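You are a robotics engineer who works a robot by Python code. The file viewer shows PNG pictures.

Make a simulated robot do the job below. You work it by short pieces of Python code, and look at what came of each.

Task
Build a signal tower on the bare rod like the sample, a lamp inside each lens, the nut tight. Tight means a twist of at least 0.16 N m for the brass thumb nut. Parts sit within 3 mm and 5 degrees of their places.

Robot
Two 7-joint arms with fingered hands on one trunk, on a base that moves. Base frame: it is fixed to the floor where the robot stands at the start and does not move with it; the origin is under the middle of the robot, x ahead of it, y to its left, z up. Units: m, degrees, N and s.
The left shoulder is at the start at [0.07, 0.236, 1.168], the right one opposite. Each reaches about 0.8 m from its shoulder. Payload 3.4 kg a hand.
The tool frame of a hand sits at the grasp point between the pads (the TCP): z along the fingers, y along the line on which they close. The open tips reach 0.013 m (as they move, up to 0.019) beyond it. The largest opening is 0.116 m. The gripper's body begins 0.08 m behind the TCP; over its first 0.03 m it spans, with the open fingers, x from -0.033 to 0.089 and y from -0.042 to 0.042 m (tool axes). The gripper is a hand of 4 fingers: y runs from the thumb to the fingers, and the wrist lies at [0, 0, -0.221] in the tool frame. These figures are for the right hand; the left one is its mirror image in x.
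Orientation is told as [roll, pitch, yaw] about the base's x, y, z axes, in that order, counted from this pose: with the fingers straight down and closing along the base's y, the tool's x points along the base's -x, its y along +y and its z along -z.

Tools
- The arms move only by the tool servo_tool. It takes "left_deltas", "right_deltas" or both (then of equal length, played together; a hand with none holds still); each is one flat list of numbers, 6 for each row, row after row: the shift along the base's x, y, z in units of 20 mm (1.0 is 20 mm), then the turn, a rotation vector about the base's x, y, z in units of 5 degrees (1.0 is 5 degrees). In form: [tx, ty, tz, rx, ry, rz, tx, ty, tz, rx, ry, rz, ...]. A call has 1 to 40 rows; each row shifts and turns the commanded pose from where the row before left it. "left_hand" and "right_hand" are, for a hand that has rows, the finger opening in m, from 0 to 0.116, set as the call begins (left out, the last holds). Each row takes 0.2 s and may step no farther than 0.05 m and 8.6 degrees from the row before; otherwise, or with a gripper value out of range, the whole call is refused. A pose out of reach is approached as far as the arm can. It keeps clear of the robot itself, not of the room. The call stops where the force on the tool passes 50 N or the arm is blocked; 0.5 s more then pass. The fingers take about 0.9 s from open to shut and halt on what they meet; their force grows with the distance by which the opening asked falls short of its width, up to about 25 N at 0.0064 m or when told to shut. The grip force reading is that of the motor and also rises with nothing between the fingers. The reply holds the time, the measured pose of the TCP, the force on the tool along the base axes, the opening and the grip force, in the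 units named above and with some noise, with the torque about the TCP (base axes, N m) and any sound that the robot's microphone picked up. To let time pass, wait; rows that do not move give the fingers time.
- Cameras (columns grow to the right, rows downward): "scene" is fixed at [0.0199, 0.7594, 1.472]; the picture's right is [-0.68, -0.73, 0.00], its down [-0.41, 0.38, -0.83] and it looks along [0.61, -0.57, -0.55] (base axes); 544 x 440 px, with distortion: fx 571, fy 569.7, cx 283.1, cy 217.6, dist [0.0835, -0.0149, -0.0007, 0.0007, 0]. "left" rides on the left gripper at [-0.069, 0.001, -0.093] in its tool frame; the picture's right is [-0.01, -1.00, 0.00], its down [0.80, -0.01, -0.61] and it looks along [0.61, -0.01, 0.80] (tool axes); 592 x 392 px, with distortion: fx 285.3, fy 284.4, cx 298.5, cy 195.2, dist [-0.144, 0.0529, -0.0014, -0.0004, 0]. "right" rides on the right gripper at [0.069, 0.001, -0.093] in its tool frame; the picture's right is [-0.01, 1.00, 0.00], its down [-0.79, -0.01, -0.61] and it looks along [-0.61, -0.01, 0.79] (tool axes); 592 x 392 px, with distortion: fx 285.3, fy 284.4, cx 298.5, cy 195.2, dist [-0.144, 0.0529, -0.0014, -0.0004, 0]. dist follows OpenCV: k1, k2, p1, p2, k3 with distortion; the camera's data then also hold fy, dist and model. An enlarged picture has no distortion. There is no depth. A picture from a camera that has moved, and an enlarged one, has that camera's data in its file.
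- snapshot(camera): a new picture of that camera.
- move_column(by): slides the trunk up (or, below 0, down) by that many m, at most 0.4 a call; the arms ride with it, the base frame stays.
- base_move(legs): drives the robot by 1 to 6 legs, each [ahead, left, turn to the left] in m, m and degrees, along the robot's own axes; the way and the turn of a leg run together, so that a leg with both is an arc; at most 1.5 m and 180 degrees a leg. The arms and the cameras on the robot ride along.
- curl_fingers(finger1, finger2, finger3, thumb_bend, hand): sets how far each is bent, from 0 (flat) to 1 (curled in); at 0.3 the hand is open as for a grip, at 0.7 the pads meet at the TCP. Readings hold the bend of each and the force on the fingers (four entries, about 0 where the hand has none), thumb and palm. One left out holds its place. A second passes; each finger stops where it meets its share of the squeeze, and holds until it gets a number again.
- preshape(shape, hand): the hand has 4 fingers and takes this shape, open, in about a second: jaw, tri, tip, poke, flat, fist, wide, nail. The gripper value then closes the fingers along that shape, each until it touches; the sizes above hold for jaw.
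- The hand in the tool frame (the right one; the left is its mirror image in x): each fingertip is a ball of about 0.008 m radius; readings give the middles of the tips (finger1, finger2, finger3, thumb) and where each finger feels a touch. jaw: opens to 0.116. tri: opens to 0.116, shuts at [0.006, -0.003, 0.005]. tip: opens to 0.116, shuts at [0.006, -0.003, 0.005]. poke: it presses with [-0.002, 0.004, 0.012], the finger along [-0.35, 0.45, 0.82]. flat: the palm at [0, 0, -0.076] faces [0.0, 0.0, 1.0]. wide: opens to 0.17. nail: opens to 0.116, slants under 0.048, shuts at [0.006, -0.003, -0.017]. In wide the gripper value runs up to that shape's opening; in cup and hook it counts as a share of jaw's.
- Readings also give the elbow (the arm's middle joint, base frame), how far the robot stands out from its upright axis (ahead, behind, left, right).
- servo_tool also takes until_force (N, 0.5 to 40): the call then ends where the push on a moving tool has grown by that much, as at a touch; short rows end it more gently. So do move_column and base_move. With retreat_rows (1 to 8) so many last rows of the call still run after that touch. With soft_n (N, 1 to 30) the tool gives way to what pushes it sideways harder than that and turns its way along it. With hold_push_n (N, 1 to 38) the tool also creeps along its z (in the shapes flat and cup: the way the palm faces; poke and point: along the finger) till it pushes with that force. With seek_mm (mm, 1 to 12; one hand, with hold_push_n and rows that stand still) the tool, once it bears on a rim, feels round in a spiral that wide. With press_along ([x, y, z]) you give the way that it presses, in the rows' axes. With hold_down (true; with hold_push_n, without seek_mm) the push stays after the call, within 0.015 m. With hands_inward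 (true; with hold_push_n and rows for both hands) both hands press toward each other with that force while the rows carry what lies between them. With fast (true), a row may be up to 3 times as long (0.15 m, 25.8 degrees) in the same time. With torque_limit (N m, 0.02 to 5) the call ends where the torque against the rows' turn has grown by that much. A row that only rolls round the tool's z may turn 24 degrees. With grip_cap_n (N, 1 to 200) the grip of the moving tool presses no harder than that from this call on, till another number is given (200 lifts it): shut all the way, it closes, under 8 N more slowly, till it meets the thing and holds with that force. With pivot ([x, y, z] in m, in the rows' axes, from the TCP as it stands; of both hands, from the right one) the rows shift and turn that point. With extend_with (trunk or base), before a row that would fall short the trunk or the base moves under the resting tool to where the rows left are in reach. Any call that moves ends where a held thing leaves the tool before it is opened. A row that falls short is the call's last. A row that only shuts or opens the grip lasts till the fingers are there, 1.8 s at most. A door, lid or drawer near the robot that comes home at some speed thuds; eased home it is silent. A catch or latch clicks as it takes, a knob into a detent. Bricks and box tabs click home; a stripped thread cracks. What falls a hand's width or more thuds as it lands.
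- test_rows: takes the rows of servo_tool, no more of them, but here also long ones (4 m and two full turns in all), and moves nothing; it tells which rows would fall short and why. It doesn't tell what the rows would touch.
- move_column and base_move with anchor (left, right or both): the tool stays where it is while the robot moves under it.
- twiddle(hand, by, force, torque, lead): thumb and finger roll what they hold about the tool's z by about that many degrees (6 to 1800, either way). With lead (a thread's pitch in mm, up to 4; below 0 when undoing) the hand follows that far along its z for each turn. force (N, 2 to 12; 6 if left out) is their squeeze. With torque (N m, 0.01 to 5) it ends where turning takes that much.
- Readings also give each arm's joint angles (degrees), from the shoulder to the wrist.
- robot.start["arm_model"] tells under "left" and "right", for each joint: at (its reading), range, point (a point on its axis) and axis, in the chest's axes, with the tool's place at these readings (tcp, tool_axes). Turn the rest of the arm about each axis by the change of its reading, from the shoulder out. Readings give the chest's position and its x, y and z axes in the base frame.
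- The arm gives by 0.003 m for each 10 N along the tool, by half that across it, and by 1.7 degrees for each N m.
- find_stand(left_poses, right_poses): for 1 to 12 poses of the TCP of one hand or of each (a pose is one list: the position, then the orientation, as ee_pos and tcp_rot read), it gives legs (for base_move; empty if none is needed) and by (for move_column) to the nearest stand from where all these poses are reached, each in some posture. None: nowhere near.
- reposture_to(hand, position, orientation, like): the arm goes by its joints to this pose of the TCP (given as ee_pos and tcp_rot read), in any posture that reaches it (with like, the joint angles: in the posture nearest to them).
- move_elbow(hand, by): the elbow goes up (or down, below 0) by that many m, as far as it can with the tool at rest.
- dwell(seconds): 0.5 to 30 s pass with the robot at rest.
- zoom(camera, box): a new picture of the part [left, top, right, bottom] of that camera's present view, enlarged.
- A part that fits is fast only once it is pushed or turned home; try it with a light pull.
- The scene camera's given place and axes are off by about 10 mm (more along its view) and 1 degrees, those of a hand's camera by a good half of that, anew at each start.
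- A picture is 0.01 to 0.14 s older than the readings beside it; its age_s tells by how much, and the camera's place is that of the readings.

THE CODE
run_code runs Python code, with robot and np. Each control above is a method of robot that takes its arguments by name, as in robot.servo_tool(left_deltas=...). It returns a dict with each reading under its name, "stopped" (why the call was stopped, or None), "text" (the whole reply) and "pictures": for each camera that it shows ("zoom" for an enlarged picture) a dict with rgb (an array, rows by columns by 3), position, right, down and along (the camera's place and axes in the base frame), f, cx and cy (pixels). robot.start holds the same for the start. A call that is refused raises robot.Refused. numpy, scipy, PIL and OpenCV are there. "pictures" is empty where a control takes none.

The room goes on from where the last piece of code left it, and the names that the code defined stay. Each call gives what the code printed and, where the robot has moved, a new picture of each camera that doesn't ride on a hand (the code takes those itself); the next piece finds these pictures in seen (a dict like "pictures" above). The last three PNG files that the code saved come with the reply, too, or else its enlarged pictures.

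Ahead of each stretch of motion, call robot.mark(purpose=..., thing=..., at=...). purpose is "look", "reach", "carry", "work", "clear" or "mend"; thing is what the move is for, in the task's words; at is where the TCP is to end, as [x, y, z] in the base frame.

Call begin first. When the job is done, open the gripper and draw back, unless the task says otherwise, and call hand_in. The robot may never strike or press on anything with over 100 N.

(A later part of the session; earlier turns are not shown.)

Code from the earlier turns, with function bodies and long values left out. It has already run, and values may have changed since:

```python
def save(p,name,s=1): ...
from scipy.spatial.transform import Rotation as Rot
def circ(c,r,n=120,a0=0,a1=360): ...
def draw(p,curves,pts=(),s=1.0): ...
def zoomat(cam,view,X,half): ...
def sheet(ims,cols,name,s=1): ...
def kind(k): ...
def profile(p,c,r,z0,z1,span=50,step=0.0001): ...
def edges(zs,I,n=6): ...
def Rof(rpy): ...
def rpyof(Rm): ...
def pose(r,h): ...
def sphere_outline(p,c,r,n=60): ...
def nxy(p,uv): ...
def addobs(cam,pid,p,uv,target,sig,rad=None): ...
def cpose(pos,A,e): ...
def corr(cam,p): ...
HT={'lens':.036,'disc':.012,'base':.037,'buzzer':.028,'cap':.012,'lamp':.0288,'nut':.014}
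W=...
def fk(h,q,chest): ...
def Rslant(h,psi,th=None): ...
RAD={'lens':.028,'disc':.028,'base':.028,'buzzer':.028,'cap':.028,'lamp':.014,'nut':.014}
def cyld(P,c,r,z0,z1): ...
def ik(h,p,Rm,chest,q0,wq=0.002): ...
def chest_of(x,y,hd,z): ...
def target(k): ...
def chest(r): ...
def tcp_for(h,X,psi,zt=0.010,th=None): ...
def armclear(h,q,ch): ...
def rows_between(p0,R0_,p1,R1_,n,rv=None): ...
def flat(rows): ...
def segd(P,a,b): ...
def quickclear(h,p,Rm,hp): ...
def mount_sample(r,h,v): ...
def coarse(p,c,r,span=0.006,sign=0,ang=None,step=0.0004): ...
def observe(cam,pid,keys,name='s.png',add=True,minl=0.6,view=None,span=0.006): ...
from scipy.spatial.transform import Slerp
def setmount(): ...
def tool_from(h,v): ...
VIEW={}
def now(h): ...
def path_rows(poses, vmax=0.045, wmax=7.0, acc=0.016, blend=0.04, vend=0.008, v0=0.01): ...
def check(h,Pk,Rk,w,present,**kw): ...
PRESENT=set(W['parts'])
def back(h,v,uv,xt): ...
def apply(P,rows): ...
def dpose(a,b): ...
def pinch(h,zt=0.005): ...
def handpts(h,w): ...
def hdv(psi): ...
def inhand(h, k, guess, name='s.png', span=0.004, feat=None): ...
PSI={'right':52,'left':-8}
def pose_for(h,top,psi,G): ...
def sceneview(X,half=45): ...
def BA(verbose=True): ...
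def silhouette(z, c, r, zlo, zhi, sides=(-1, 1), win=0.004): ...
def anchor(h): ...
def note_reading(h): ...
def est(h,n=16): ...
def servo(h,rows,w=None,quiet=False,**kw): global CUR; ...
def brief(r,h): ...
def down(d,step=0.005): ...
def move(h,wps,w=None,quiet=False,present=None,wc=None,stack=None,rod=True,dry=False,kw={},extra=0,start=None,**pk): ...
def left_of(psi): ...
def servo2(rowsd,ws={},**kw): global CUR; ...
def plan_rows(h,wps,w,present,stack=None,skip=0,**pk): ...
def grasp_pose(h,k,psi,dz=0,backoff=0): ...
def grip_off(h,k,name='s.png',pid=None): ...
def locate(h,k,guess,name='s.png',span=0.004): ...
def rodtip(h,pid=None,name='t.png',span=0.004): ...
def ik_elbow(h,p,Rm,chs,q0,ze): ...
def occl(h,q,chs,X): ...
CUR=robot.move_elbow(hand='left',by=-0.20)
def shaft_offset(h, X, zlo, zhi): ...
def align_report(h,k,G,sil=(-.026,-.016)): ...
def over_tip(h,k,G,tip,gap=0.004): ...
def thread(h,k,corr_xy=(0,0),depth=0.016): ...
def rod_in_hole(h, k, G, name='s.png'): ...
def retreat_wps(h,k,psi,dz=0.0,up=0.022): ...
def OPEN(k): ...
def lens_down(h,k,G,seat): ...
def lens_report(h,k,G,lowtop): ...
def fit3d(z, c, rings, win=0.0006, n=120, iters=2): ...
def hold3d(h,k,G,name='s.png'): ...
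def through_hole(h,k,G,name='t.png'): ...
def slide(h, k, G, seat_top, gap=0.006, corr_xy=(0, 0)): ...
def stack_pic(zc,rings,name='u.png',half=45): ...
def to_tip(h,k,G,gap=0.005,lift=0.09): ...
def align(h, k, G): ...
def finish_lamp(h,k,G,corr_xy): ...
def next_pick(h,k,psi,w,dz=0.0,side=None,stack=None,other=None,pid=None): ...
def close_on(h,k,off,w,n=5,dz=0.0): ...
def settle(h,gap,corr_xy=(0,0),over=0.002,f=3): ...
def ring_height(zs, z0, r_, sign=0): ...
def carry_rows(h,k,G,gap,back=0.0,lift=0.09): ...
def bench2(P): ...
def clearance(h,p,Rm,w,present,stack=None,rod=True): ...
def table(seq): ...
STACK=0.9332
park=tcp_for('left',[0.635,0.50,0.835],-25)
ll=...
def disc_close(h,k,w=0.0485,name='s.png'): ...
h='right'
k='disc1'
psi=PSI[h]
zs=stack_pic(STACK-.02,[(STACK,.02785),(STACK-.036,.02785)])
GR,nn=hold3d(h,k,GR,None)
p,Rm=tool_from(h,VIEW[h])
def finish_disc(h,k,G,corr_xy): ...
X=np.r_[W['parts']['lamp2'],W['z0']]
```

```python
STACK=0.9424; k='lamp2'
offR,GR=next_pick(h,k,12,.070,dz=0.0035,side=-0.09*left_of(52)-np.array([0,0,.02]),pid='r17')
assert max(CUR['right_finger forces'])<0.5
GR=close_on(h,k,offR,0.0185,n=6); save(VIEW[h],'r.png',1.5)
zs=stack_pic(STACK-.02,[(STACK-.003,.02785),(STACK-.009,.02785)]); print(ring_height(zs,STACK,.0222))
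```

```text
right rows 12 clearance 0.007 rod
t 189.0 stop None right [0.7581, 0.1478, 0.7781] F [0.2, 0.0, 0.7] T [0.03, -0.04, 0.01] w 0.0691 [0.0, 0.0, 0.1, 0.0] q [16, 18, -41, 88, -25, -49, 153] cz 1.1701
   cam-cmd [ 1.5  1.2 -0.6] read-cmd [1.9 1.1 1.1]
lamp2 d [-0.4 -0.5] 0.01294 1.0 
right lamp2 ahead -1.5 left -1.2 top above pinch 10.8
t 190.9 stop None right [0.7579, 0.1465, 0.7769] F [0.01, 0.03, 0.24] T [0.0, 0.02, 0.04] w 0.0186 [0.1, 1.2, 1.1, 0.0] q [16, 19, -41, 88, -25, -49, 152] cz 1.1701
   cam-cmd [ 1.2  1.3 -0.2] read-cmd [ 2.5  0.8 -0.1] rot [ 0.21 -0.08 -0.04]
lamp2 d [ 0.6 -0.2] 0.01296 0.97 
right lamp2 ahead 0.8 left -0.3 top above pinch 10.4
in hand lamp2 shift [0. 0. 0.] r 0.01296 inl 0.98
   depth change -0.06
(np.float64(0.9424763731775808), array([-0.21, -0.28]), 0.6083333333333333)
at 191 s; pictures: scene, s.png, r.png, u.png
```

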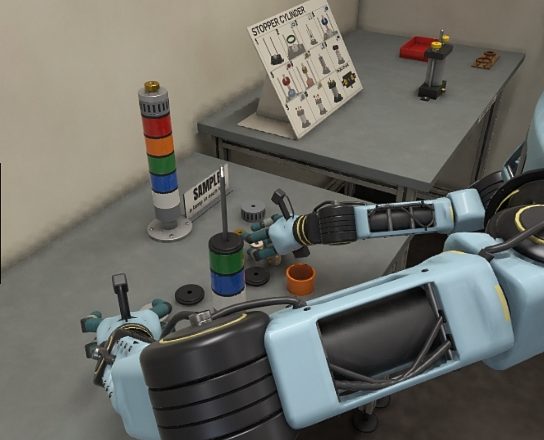

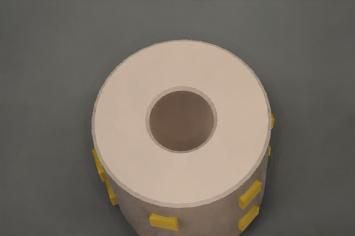

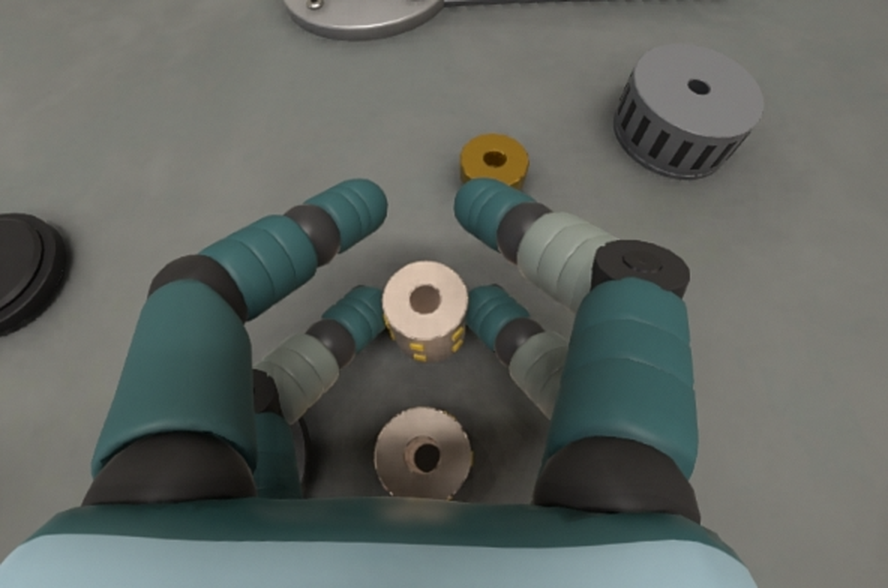

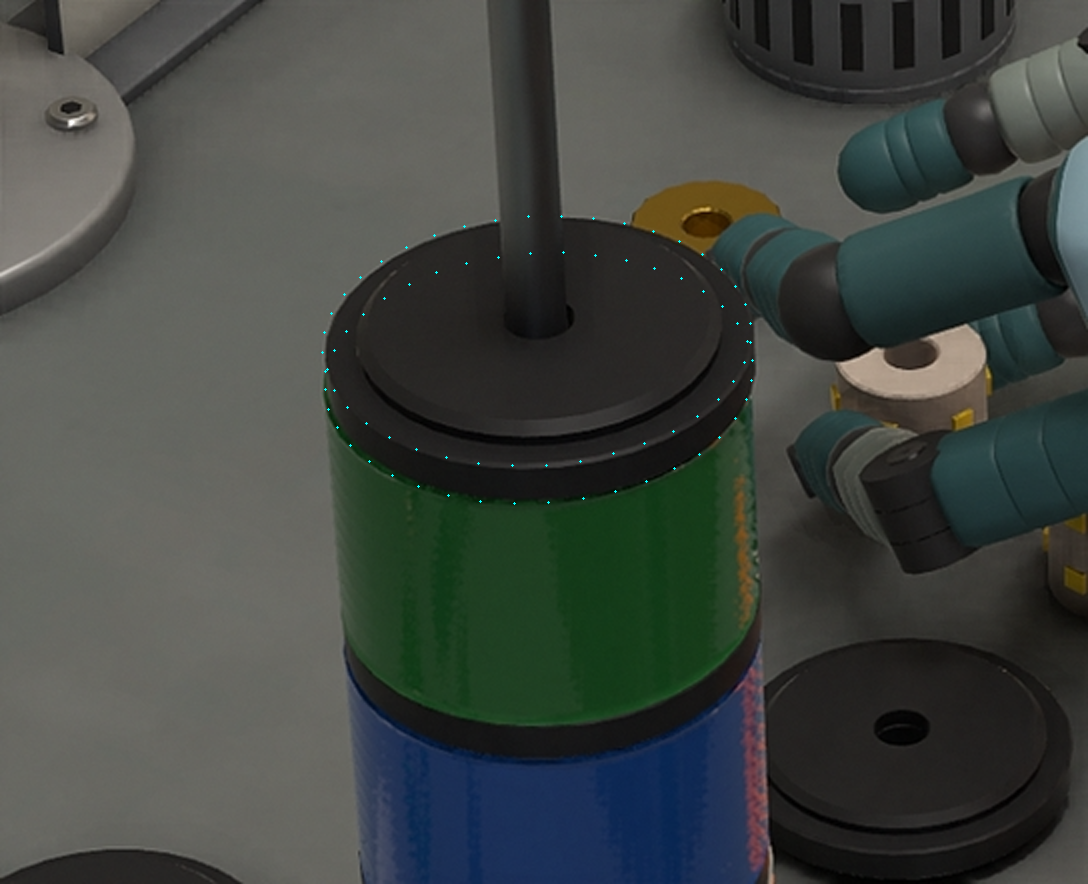

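```python
r=to_tip(h,k,GR); GR=locate(h,k,GR,None); A=align(h,k,GR)
```

```text
carry rows 13 bow 0 0.34 hand clearance 0.0175 rod part clearance 0.005
t 194.1 stop None right [0.6093, 0.3351, 1.1191] F [0.6, -0.1, -0.5] T [0.03, -0.01, -0.03] w 0.0186 [0.0, 5.1, 5.1, 0.1] q [52, 5, -44, 116, 23, -87, 119] cz 1.1689
   cam-cmd [0.1 0.8 0.7] read-cmd [ 1.1 -0.2  0.1]
in hand lamp2 shift [ 0.39 -0.2   0.  ] r 0.01295 inl 1.0
   depth change -0.02
model [-0.96 -0.21  5.48]  tracked [ 0.18 -0.32  5.03]
scene outline (left,right) off rod [0.34 0.44] model 0.74
hand: lamp off shaft [0.15 0.25] along [ 0.8701 -0.4929  0.    ] model -0.73
at 194 s; pictures: scene, u.png, t.png
```

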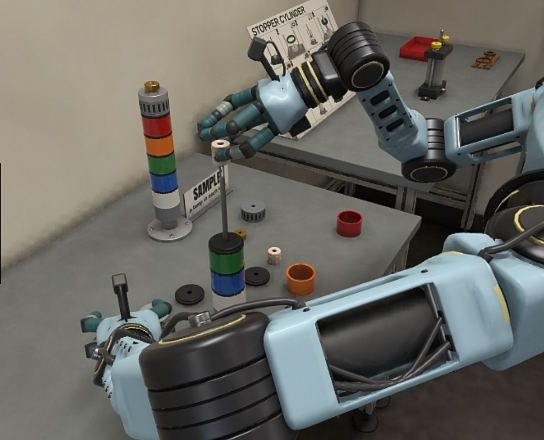

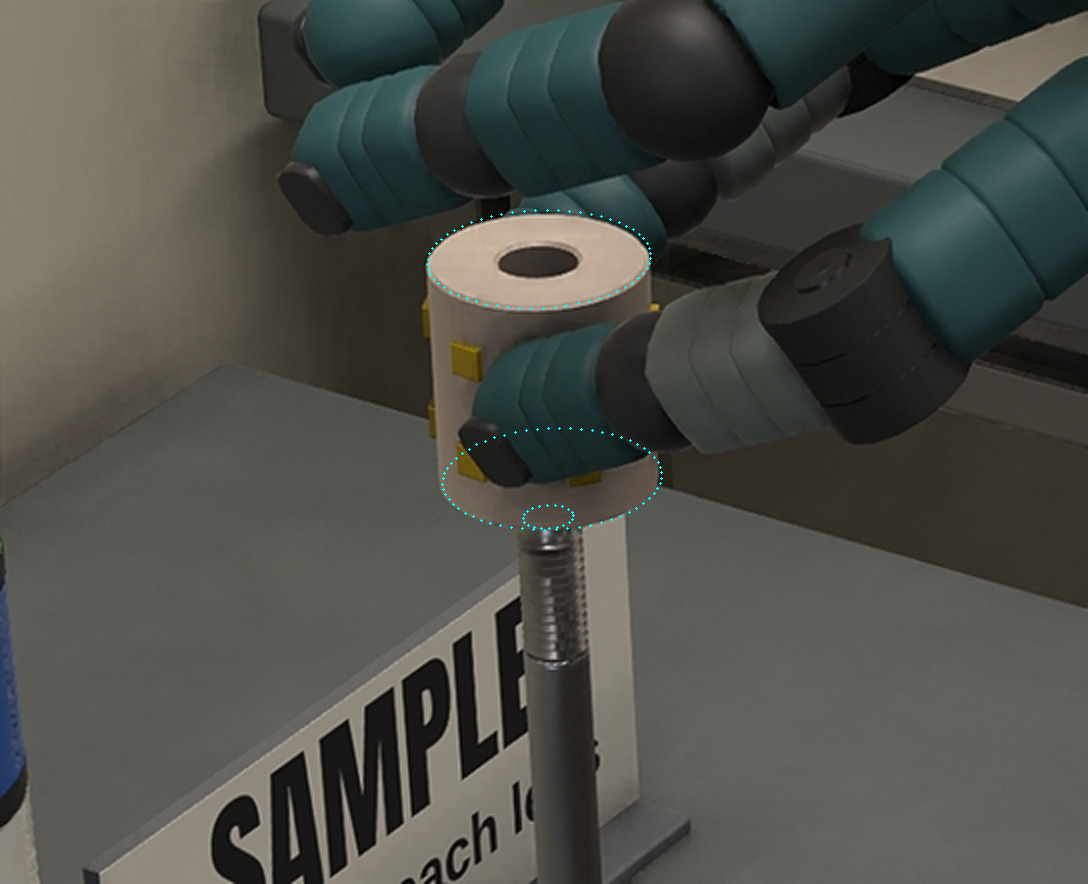

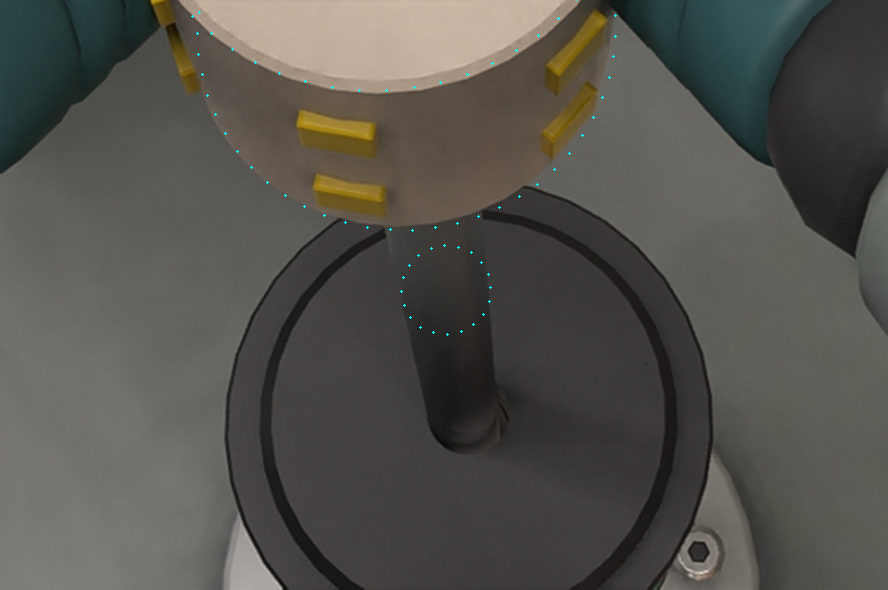

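```python
finish_lamp(h,k,GR,(0.0003*hdv(psi)+0.0002*left_of(psi))[:2])
k='orange'; offR,GR=next_pick(h,k,40,.074,pid='r18')
zs=stack_pic(STACK,[(STACK+HT['lamp'],.01295)],'t.png'); print(ring_height(zs,STACK+HT['lamp'],.01295,-1),STACK+HT['lamp'])
assert max(CUR['right_finger forces'])<0.5
GR=close_on(h,k,offR,0.049)
r=lens_down(h,k,GR,STACK-0.003); GR=locate(h,k,GR,None); dl,tp=lens_report(h,k,GR,STACK)
```

```text
t 196.1 stop None right [0.6076, 0.3375, 1.1035] F [0.3, -0.7, -0.2] T [-0.02, -0.05, -0.01] w 0.0194 [0.0, 6.7, 6.1, 0.0] q [50, 7, -46, 116, 22, -85, 120] cz 1.1685
   cam-cmd [0.7 1.6 0.5] read-cmd [-0.6  1.8  0.5] rot [ 0.29  0.06 -0.17]
in hand lamp2 shift [-0.47 -0.13  0.  ] r 0.01298 inl 1.0
   depth change -0.34
rows 8 clearance 0.0048 rod
t 198.3 stop None right [0.609, 0.3356, 0.9847] F [0.84, -0.02, 0.35] T [0.01, -0.05, 0.01] w 0.0191 [0.0, 8.0, 7.5, 0.1] q [35, 14, -53, 115, 11, -68, 121] cz 1.1687
   cam-cmd [-1.5  1.4  0.3] read-cmd [ 0.8 -0.1  0.8] rot [ 0.29  0.11 -0.09]
in hand lamp2 shift [0.24 0.13 0.  ] r 0.01293 inl 0.93
   depth change 0.25
gap 0.004654316864980017
t 199.9 stop None right [0.609, 0.3365, 0.9793] F [0.66, -0.14, 2.29] T [-0.02, -0.01, -0.01] w 0.0188 [0.1, 10.0, 9.3, 0.0] q [35, 14, -53, 115, 11, -67, 121] cz 1.1688
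   cam-cmd [0.3 0.7 0.1] read-cmd [0.5 0.9 0.8] rot [ 0.36  0.11 -0.11]
in hand lamp2 shift [0.02 0.34 0.  ] r 0.01299 inl 0.92
   depth change -0.39
top error -0.0007138022106914568
right rows 10 clearance 0.009 orange
t 204.2 stop None right [0.618, 0.1564, 0.7793] F [0.9, 0.8, 0.0] T [0.0, -0.02, 0.01] w 0.0728 [0.1, 0.0, 0.0, 0.0] q [0, 39, -44, 114, -15, -34, 140] cz 1.1673
   cam-cmd [-0.5  0.7  2. ] read-cmd [0.  1.  1.4]
orange d [-0.3  0.7] 0.02443 1.0 
right orange ahead 1.1 left 0.2 top above pinch 14.4
(np.float64(0.9701831880504381), array([-0.34, -0.46]), 0.8833333333333333) 0.9712000000000001
t 206.7 stop None right [0.6194, 0.1574, 0.7792] F [-0.21, -0.36, 0.31] T [-0.04, 0.02, -0.03] w 0.0495 [0.1, 2.6, 2.6, 0.1] q [0, 39, -45, 113, -15, -34, 140] cz 1.1673
   cam-cmd [1.  0.7 0.9] read-cmd [0.9 1.4 1.3] rot [ 0.25 -0.26 -0.  ]
orange d [0.9 0.3] 0.0243 1.0 
right orange ahead -0.1 left -0.2 top above pinch 15.5
in hand orange shift [ 0.01 -0.    0.  ] r 0.0243 inl 1.0
   depth change 0.26
carry rows 12 bow 0 0.27 hand clearance 0.0333 rod part clearance 0.012
(np.float64(0.018136523587902242), 'rod')
t 211.1 stop None right [0.6098, 0.3365, 0.9883] F [-0.5, -0.1, 0.3] T [0.01, -0.01, 0.02] w 0.0492 [0.1, 6.2, 6.1, 0.0] q [43, 18, -58, 115, 14, -67, 128] cz 1.1687
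   cam-cmd [-1.   2.4  1.6] read-cmd [0.3 0.7 1.8]
in hand orange shift [ 0.49 -0.2   0.  ] r 0.02431 inl 0.94
   depth change 0.2
lamp off lens [ -0.19  -0.25 -12.98] 0.01299 0.84
rod off lens [0.55 0.45] along [ 0.8713 -0.4907  0.    ]
scene: lens [0.4  2.05] below [-0.1 -0.6] along [-0.5947 -0.8039  0.    ] model -0.44 gap 5.8
at 211 s; pictures: scene, t.png, s.png, u.png
```

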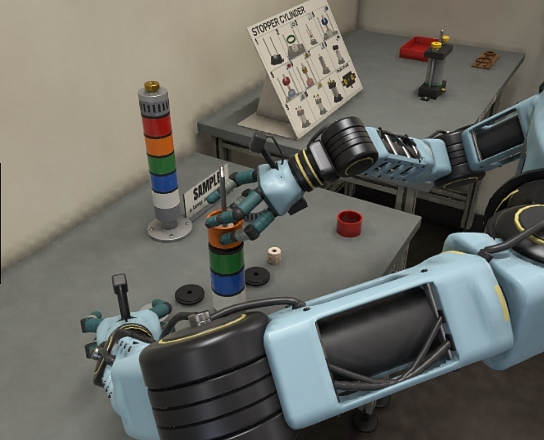

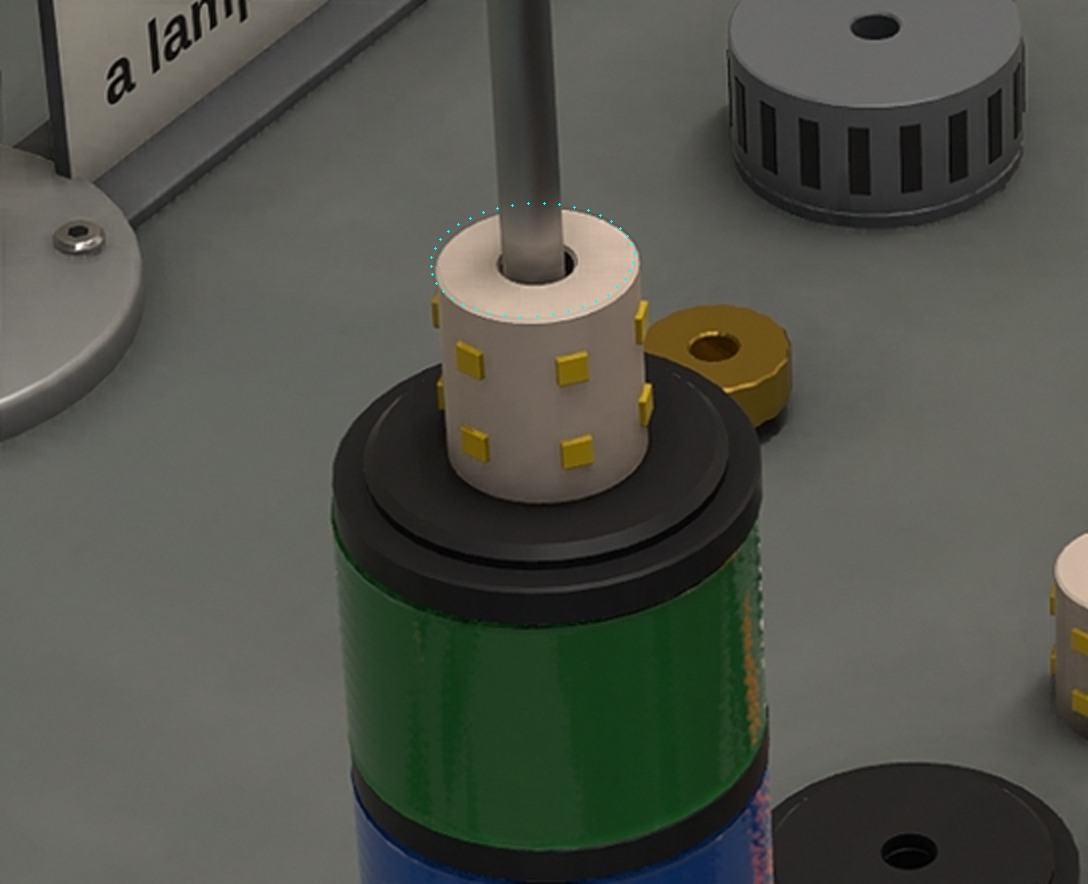

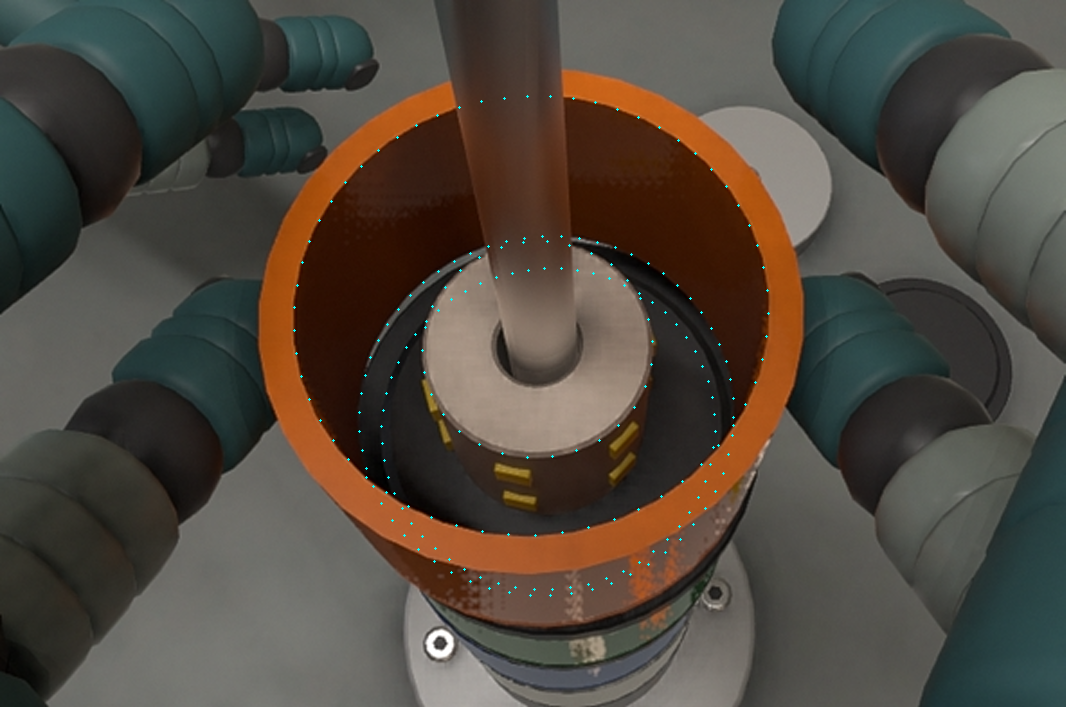

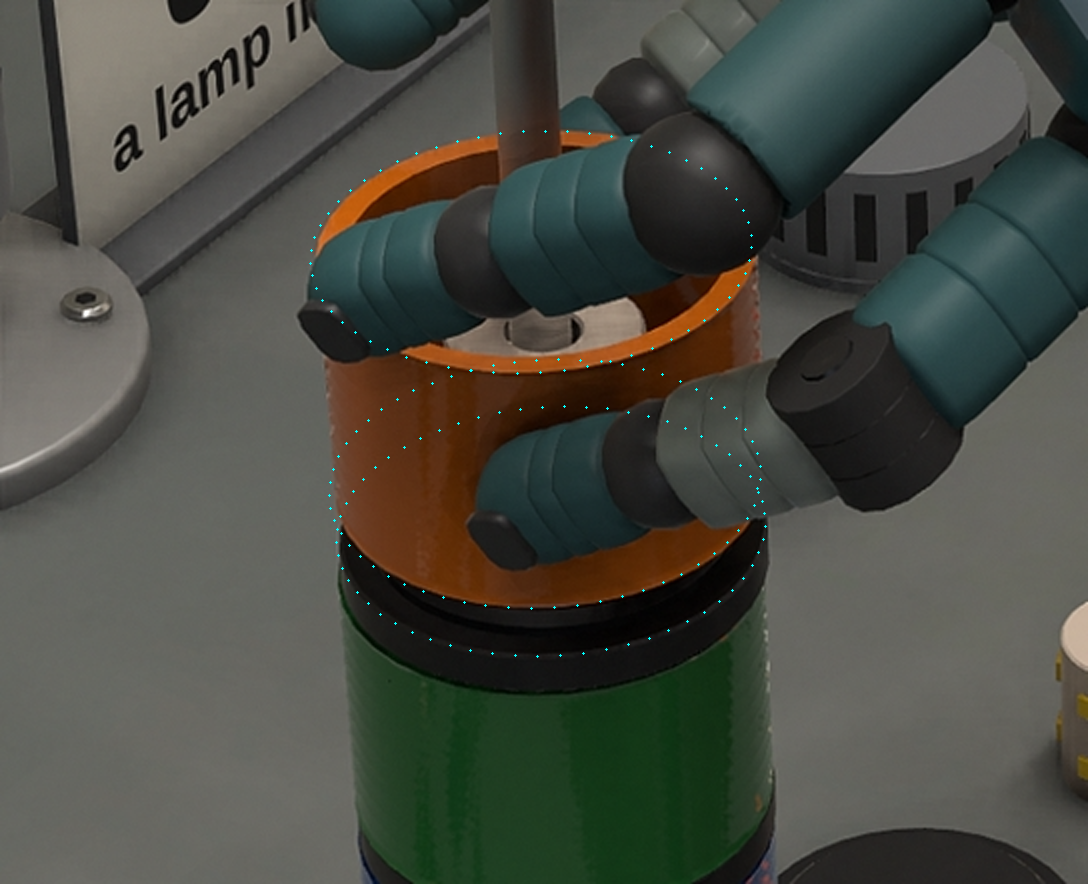

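```python
r=settle(h,0.008,(-0.0002*left_of(psi))[:2],over=0.0013); GR=locate(h,k,GR,None); dl,tp=lens_report(h,k,GR,STACK)
assert abs(tp[2]-(STACK+0.033))<0.0016 and (r['stopped'] or r['right_mean force'][2]>0.3),'seat'
STACK=0.9752; k='disc4'
offR,GR=next_pick(h,k,72,.074,dz=0.004,side=-0.11*left_of(52)+0.01*hdv(52)-np.array([0,0,.03]),pid='r19')
zs=stack_pic(STACK-.02,[(STACK,.02785),(STACK-.036,.02785)]); print(ring_height(zs,STACK,.02435,1))
```

```text
t 213.1 stop None right [0.6089, 0.3374, 0.9785] F [0.23, -0.5, 1.79] T [-0.02, 0.0, 0.01] w 0.0492 [0.1, 7.1, 7.0, 0.0] q [41, 18, -59, 114, 13, -65, 128] cz 1.1688
   cam-cmd [-0.7  2.1  1.7] read-cmd [-0.8  1.8  1.3] rot [ 0.21 -0.04  0.08]
in hand orange shift [0.05 0.14 0.  ] r 0.02444 inl 0.95
   depth change -0.46
lamp off lens [-0.75 -0.1  -4.24] 0.01301 0.91
rod off lens [ 0.  -0.1] along [ 0.8704 -0.4923  0.    ]
scene: lens [0.2  2.15] below [ 0.   -0.35] along [-0.5947 -0.8039  0.    ] model -0.27 gap -3.0
right rows 12 clearance 0.009 disc4
t 217.8 stop None right [0.7399, 0.3332, 0.7716] F [-0.1, -0.5, 0.5] T [-0.02, 0.0, 0.01] w 0.0743 [0.1, 0.1, 0.1, 0.0] q [45, 8, -57, 46, 95, -26, 27] cz 1.1684
   cam-cmd [0.6 1.5 1.1] read-cmd [1.9 0.5 1.7]
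disc4 d [-1.2  0. ] 0.02221 1.0 
right disc4 ahead -0.8 left 1.6 top above pinch -0.7
(np.float64(0.9748829260615888), array([-0.02, -0.02]), 0.9583333333333334)
at 218 s; pictures: scene, s.png, u.png
```

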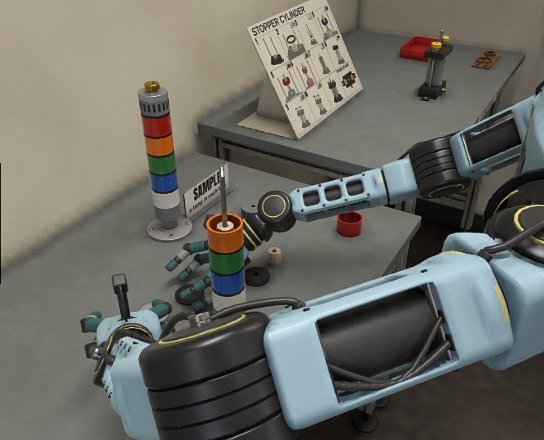

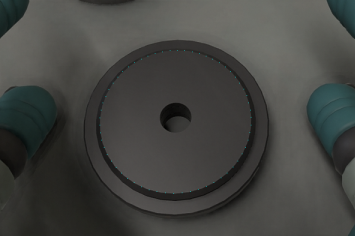

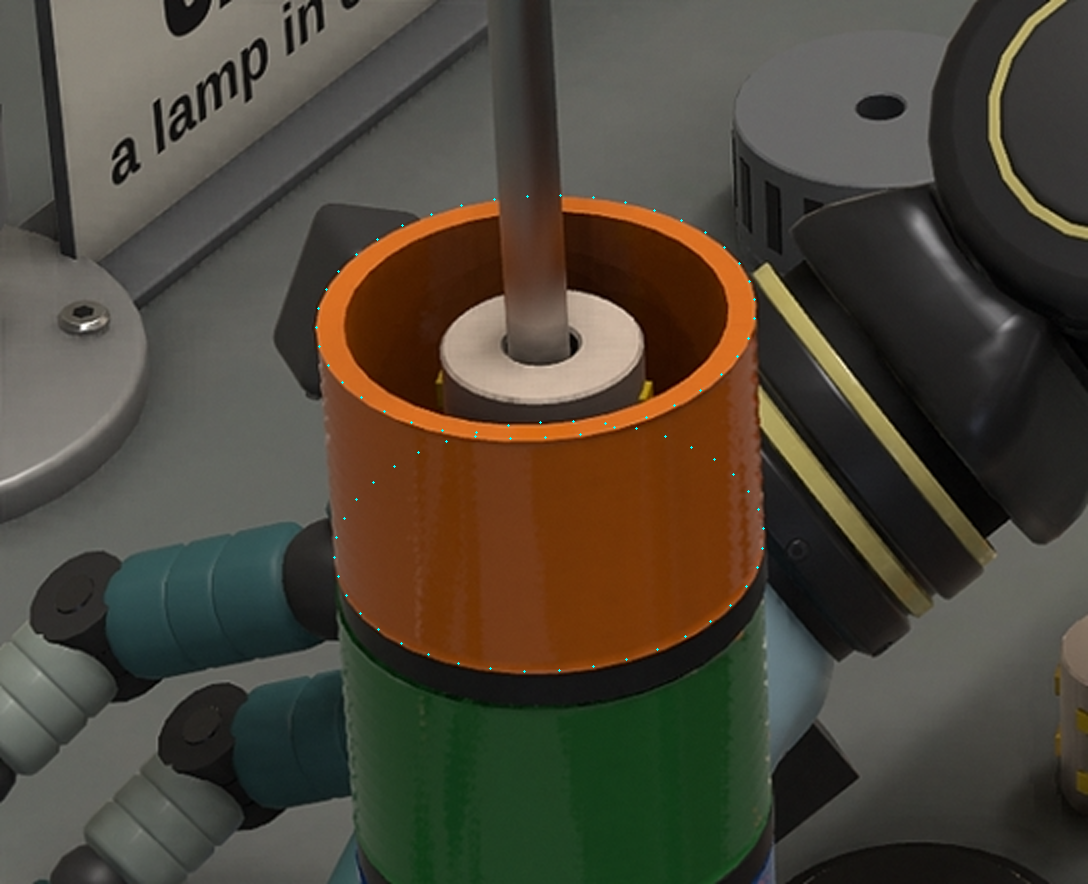

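```python
def carry_rows(h,k,G,gap,back=0.0,lift=0.09):
    psi=PSI[h]; p,Rm=est(h); H_=HT[kind(k)]; top=np.r_[W['rod'],W['zt']+gap+H_]
    end=pose_for(h,top-back*hdv(psi),psi,G); cur=p+Rm@G; u=np.r_[cur[:2]-(top-back*hdv(psi))[:2],0]; dist=np.linalg.norm(u); u/=dist
    sh=fk(h,CUR[h+'_joint angles'],chest(CUR))[2][1]
    for md,keep in((min(0.085,0.8*dist),0),(min(0.13,0.95*dist),1)):
        mid=pose_for(h,top-back*hdv(psi)+md*u+[0,0,0.014],psi,G)
        if keep: mid=(top-back*hdv(psi)+md*u+[0,0,0.018]-Rm@G,Rm)
        for bow in(0,.03,.05,.07):
            if bow==0: wp=[(p,Rm),(p+[0,0,lift],Rm),mid,end]; bl=[0,.07,.05,0]
            else:
                m=0.55*(p+[0,0,lift])+0.45*mid[0]; o=np.r_[m[:2]-sh[:2],0]; o/=np.linalg.norm(o)
                wp=[(p,Rm),(p+[0,0,lift*.8],Rm),(m+bow*o,Slerp([0,1],Rot.from_matrix([Rm,mid[1]]))(0.45).as_matrix()),mid,end]; bl=[0,.05,.1,.05,0]
            rows,Pk,Rk=path_rows(wp,blend=bl,vend=.006)
            dmin=min(np.linalg.norm(a-b[:,2]*.221-sh) for a,b in zip(Pk[:-2],Rk[:-2]))
            if dmin>0.25 or back>0: break
        c=check(h,Pk[1:],Rk[1:],2*RAD[kind(k)]-.006,PRESENT,stack=STACK)
        if c[0]>0.012: break
    T=np.array([a+b@G for a,b in zip(Pk,Rk)]); Td=np.vstack([T[:-1]*(1-t)+T[1:]*t for t in np.linspace(0,1,5)])
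    dr=np.linalg.norm(Td[:,:2]-W['rod'],axis=1)-RAD[kind(k)]-.004; dz=Td[:,2]-H_-W['zt']; pc=np.maximum(dr,dz).min()
    print('carry rows',len(rows),'mid',md,'bow',bow,round(dmin,3),'hand clearance',round(c[0],4),c[1],'part clearance',round(pc,4)); assert c[0]>0.008 and pc>0.003
    return list(rows),end
STACK=0.9749
GR=disc_close(h,k,name=None)
r=to_tip(h,k,GR,gap=0.004); GR,nn=hold3d(h,k,GR,None); p,Rm=tool_from(h,VIEW[h]); print('top above pinch',(Rm@(GR-pinch(h)))*1000); A=align(h,k,GR); z=through_hole(h,k,GR)
```

```text
disc4 d [-1.2  0. ] 0.02221 1.0 
right disc4 ahead -0.8 left 1.6 top above pinch -0.7
in hand disc4 shift [0.01 0.   0.  ] r 0.02221 inl 1.0
   depth change 0.22
off [-1.7979 -0.2265 -0.8644] gap 5.1643820672714424
t 219.9 stop stopped in row 8 (right hand): the force on the tool changed by as much as was asked; the commanded pose now lies on the row's line, as far along as the tool got right [0.7365, 0.333, 0.7677] F [0.3, -0.3, 2.6] T [0.02, 0.01, -0.01] w 0.0743 [0.0, 0.4, 0.9, 0.1] q [44, 8, -56, 45, 95, -26, 25] cz 1.1684
   >> stopped in row 8 (right hand): the force on the tool changed by as much as was asked; the commanded pose now lies on the row's line, as far along as the tool got
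t 222.5 stop None right [0.7365, 0.3326, 0.7679] F [0.19, -0.19, 2.16] T [-0.01, -0.02, 0.01] w 0.0485 [0.0, 3.3, 3.2, 0.0] q [44, 8, -56, 46, 95, -26, 26] cz 1.1684
   cam-cmd [-0.  -0.4  0.2] read-cmd [ 0.9 -1.5  1.9] rot [-0.03 -0.03 -0.02]
[None, [-0.0201, 0.0296, 0.0081], [-0.0203, -0.0304, 0.0078], None]
disc4 d [-2.   0.8] 0.02219 1.0 
right disc4 ahead 1.0 left -0.2 top above pinch 4.2
in hand disc4 shift [0.   0.02 0.  ] r 0.02219 inl 1.0
   3d [ 0.    0.02 -0.05] tilt [-0. -0.] 0.99
top above pinch [0.4738 0.8936 4.1437]
carry rows 13 mid 0.12140165850711716 bow 0 0.387 hand clearance 0.0131 rod part clearance 0.004
t 225.8 stop None right [0.611, 0.3365, 1.1069] F [-0.9, 0.4, -0.4] T [-0.02, -0.01, -0.04] w 0.0482 [0.1, 3.7, 3.7, 0.0] q [73, 22, -65, 116, 36, -73, 141] cz 1.1694
   cam-cmd [ 2.2 -0.4  0.5] read-cmd [ 1.8 -0.2  0. ]
in hand disc4 shift [0.24 0.01 0.  ] r 0.02214 inl 0.97
   3d [ 0.06  0.08 -0.2 ] tilt [0.2 0.2] 0.98
top above pinch [1.0406 0.7317 3.9467]
model [2.04 0.52 3.29]  tracked [0.82 0.26 3.55]
scene outline (left,right) off rod [-1.78  0.02] model -1.63
at 226 s; pictures: scene, u.png, t.png
```

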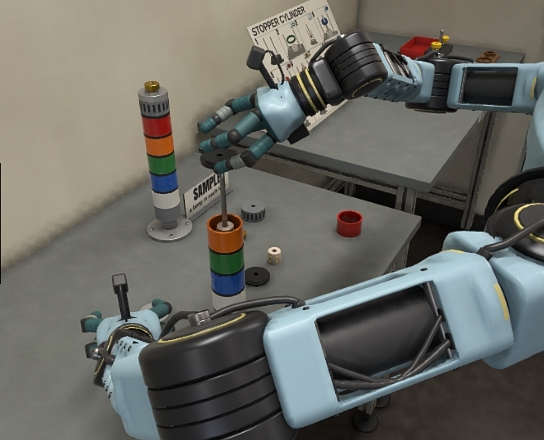

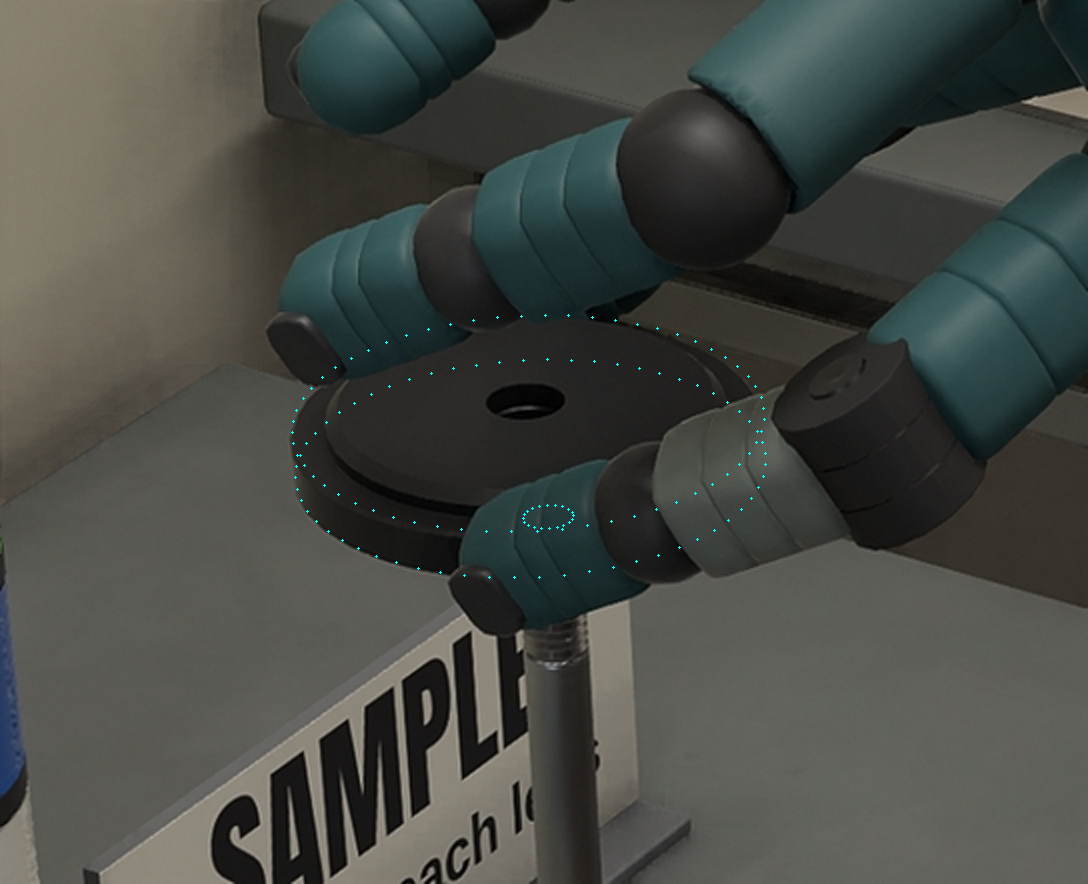

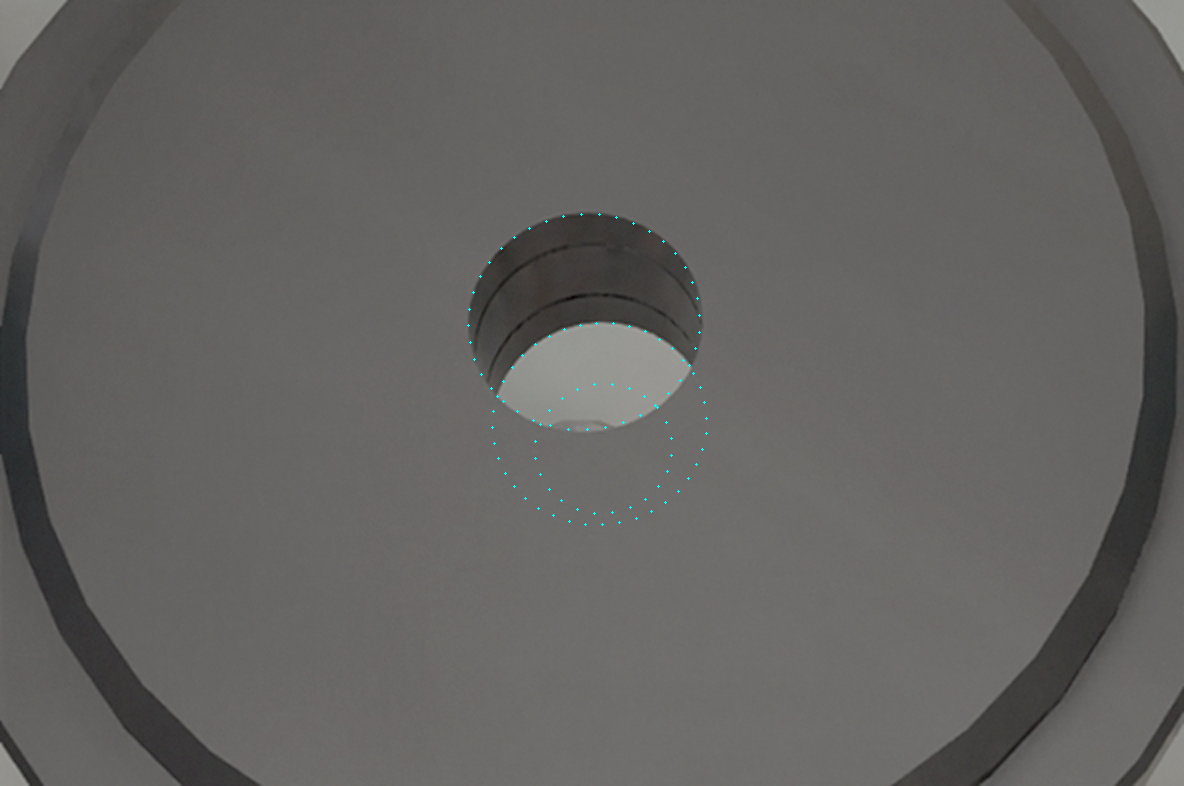

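```python
def thread(h,k,corr_xy=(0,0),depth=0.016):
    first=0.001 if np.linalg.norm(corr_xy)>.001 else 0.002
    rows=[np.r_[corr_xy[0]/0.02,corr_xy[1]/0.02,-first/0.02,0,0,0]]+down(0.008-first,0.002)+down(depth-0.008,0.004)
    r=servo(h,rows,until_force=4); return r['stopped'] is None
finish_disc(h,k,GR,(-0.0016*hdv(psi)+0.0008*left_of(psi))[:2])
STACK=0.9843; k='lamp3'; X=np.r_[W['parts'][k],W['z0']+.017]
opts=[(round(clearance(h,*tcp_for(h,X,ps),.07,PRESENT-{k},stack=STACK)[0]*1000),ps) for ps in(20,30,40,50)]; print(opts)
offR,GR=next_pick(h,k,40,.070,dz=0.001,side=-0.07*left_of(52)-np.array([0,0,.03]),pid='r20')
assert max(CUR['right_finger forces'])<0.5
zs=stack_pic(STACK-.02,[(STACK-.003,.02785),(STACK-.009,.02785)],'s.png'); print(ring_height(zs,STACK,.0222))
GR=close_on(h,k,offR,0.0185,n=6)
```

```text
t 227.6 stop None right [0.6093, 0.3354, 1.0911] F [0.7, -0.1, 0.7] T [-0.03, 0.03, -0.06] w 0.0481 [0.1, 4.4, 4.1, 0.0] q [71, 23, -67, 117, 33, -72, 142] cz 1.1694
   cam-cmd [ 1.5 -0.3  0.4] read-cmd [ 1.8 -0.5  0.2] rot [ 0.14  0.01 -0.28]
in hand disc4 shift [-0.05  0.18  0.  ] r 0.02216 inl 0.97
   3d [ 0.02  0.04 -0.05] tilt [0.3 0.5] 1.0
rows 6 clearance 0.0037 rod
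t 229.5 stop None right [0.6087, 0.3352, 1.0069] F [0.92, 0.47, -0.26] T [0.03, 0.0, -0.01] w 0.0482 [0.0, 4.6, 4.4, 0.1] q [62, 25, -73, 116, 21, -64, 145] cz 1.1672
   cam-cmd [0.4 0.5 3. ] read-cmd [ 1.2 -0.7  2.5] rot [ 0.2  -0.09 -0.32]
in hand disc4 shift [ 0.33 -0.16  0.  ] r 0.02226 inl 0.93
   3d [-0.05 -0.09  0.2 ] tilt [-0.2 -0.3] 0.99
gap 0.007672492323192235
t 231.7 stop stopped in row 8 (right hand): the force on the tool changed by as much as was asked; the commanded pose now lies on the row's line, as far along as the tool got right [0.6087, 0.3355, 0.9993] F [0.3, 0.1, -0.6] T [0.0, 0.0, 0.02] w 0.0476 [0.1, 4.4, 4.3, 0.0] q [62, 25, -74, 115, 20, -63, 145] cz 1.1687
   >> stopped in row 8 (right hand): the force on the tool changed by as much as was asked; the commanded pose now lies on the row's line, as far along as the tool got
in hand disc4 shift [-0.43 -0.06  0.  ] r 0.0223 inl 0.94
   3d [-0.12 -0.22  0.66] tilt [0.2 0.2] 0.98
top error 5.9573035734237015e-05
[(-3, 20), (-3, 30), (-1, 40), (5, 50)]
right rows 12 clearance -0.0009 disc3
Traceback (most recent call last):
  File "code84", line 9, in <module>
    offR,GR=next_pick(h,k,40,.070,dz=0.001,side=-0.07*left_of(52)-np.array([0,0,.03]),pid='r20')
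            ~~~~~~~~~^^^^^^^^^^^^^^^^^^^^^^^^^^^^^^^^^^^^^^^^^^^^^^^^^^^^^^^^^^^^^^^^^^^^^^^^^^^
  File "code58", line 11, in next_pick
    rows=[[0]*6]*2+plan_rows(h,wp,w,PRESENT,stack=stack or STACK,blend=bl,vmax=.04)
                   ~~~~~~~~~^^^^^^^^^^^^^^^^^^^^^^^^^^^^^^^^^^^^^^^^^^^^^^^^^^^^^^^
  File "code35", line 18, in plan_rows
    if c[0]<0.001: raise RuntimeError('too close')
                   ^^^^^^^^^^^^^^^^^^^^^^^^^^^^^^^
RuntimeError: too close
at 232 s; pictures: scene, t.png
```

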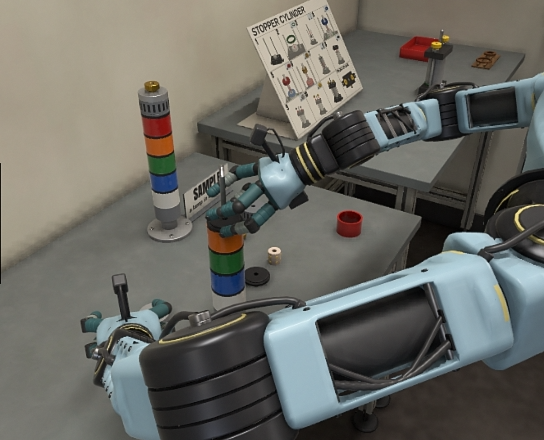

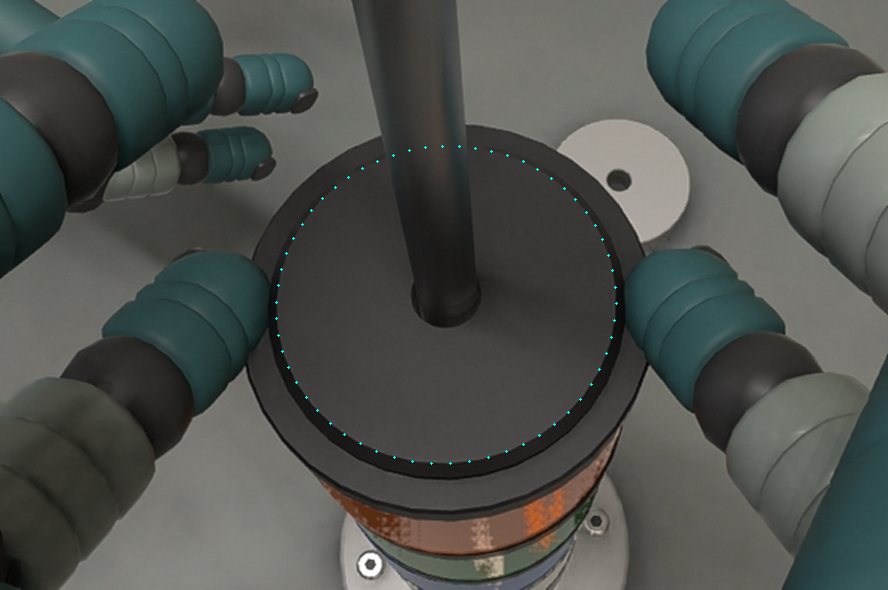

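```python
X=np.r_[W['parts'][k],W['z0']+.018]
opts=[(round(clearance(h,*tcp_for(h,X,ps),.07,PRESENT-{k},stack=STACK)[0]*1000),ps) for ps in(55,60,65,70)]; print(opts)
offR,GR=next_pick(h,k,62,.070,dz=0.002,side=-0.07*left_of(52)-np.array([0,0,.03]),pid='r20')
assert max(CUR['right_finger forces'])<0.5
zs=stack_pic(STACK-.02,[(STACK-.003,.02785),(STACK-.009,.02785)],'s.png'); print(ring_height(zs,STACK,.0222))
GR=close_on(h,k,offR,0.0185,n=6)
r=to_tip(h,k,GR); GR=locate(h,k,GR,None); A=align(h,k,GR)
```

```text
[(9, 55), (12, 60), (16, 65), (20, 70)]
right rows 12 clearance 0.0074 rod
t 236.2 stop None right [0.7126, 0.1437, 0.7756] F [-0.5, -0.3, -0.2] T [-0.02, -0.01, 0.01] w 0.0696 [0.1, 0.0, 0.0, 0.0] q [54, 51, -94, 88, 48, 1, 107] cz 1.1701
   cam-cmd [ 1.9  1.2 -1.4] read-cmd [ 2.5  2.3 -0.2]
lamp3 d [-0.2 -0.1] 0.01284 0.98 
right lamp3 ahead -2.1 left 0.9 top above pinch 12.8
(np.float64(0.9836331900077036), array([-0.21, -0.28]), 0.6)
t 238.2 stop None right [0.711, 0.1422, 0.7748] F [-0.12, 0.0, 0.07] T [0.02, 0.02, 0.0] w 0.0185 [0.1, 1.2, 1.2, 0.0] q [53, 51, -93, 88, 48, 1, 107] cz 1.1701
   cam-cmd [1.6 2.  0.4] read-cmd [ 2.2  1.8 -1. ] rot [ 0.06 -0.14 -0.1 ]
lamp3 d [0.8 1.5] 0.01305 0.97 
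right lamp3 ahead 0.7 left -0.3 top above pinch 11.0
in hand lamp3 shift [-0.01 -0.01  0.  ] r 0.01305 inl 0.98
   depth change -1.03
carry rows 13 mid 0.085 bow 0 0.329 hand clearance 0.0166 rod part clearance 0.005
t 242.3 stop None right [0.6088, 0.3352, 1.118] F [-0.3, -0.5, -0.2] T [0.0, -0.04, 0.01] w 0.0189 [0.1, 6.0, 5.9, 0.0] q [87, 26, -76, 116, 43, -67, 149] cz 1.168
   cam-cmd [ 0.9  1.3 -0.5] read-cmd [ 0.4 -0.2 -0. ]
in hand lamp3 shift [-0.34 -0.17  0.  ] r 0.01299 inl 0.98
   depth change -0.42
model [-0.93 -0.25  5.02]  tracked [-0.61 -0.48  5.36]
scene outline (left,right) off rod [1.75 2.35] model 0.75
hand: lamp off shaft [-1.2 -0.8] along [ 0.8707 -0.4918  0.    ] model -0.68
at 242 s; pictures: scene, s.png, u.png, t.png
```

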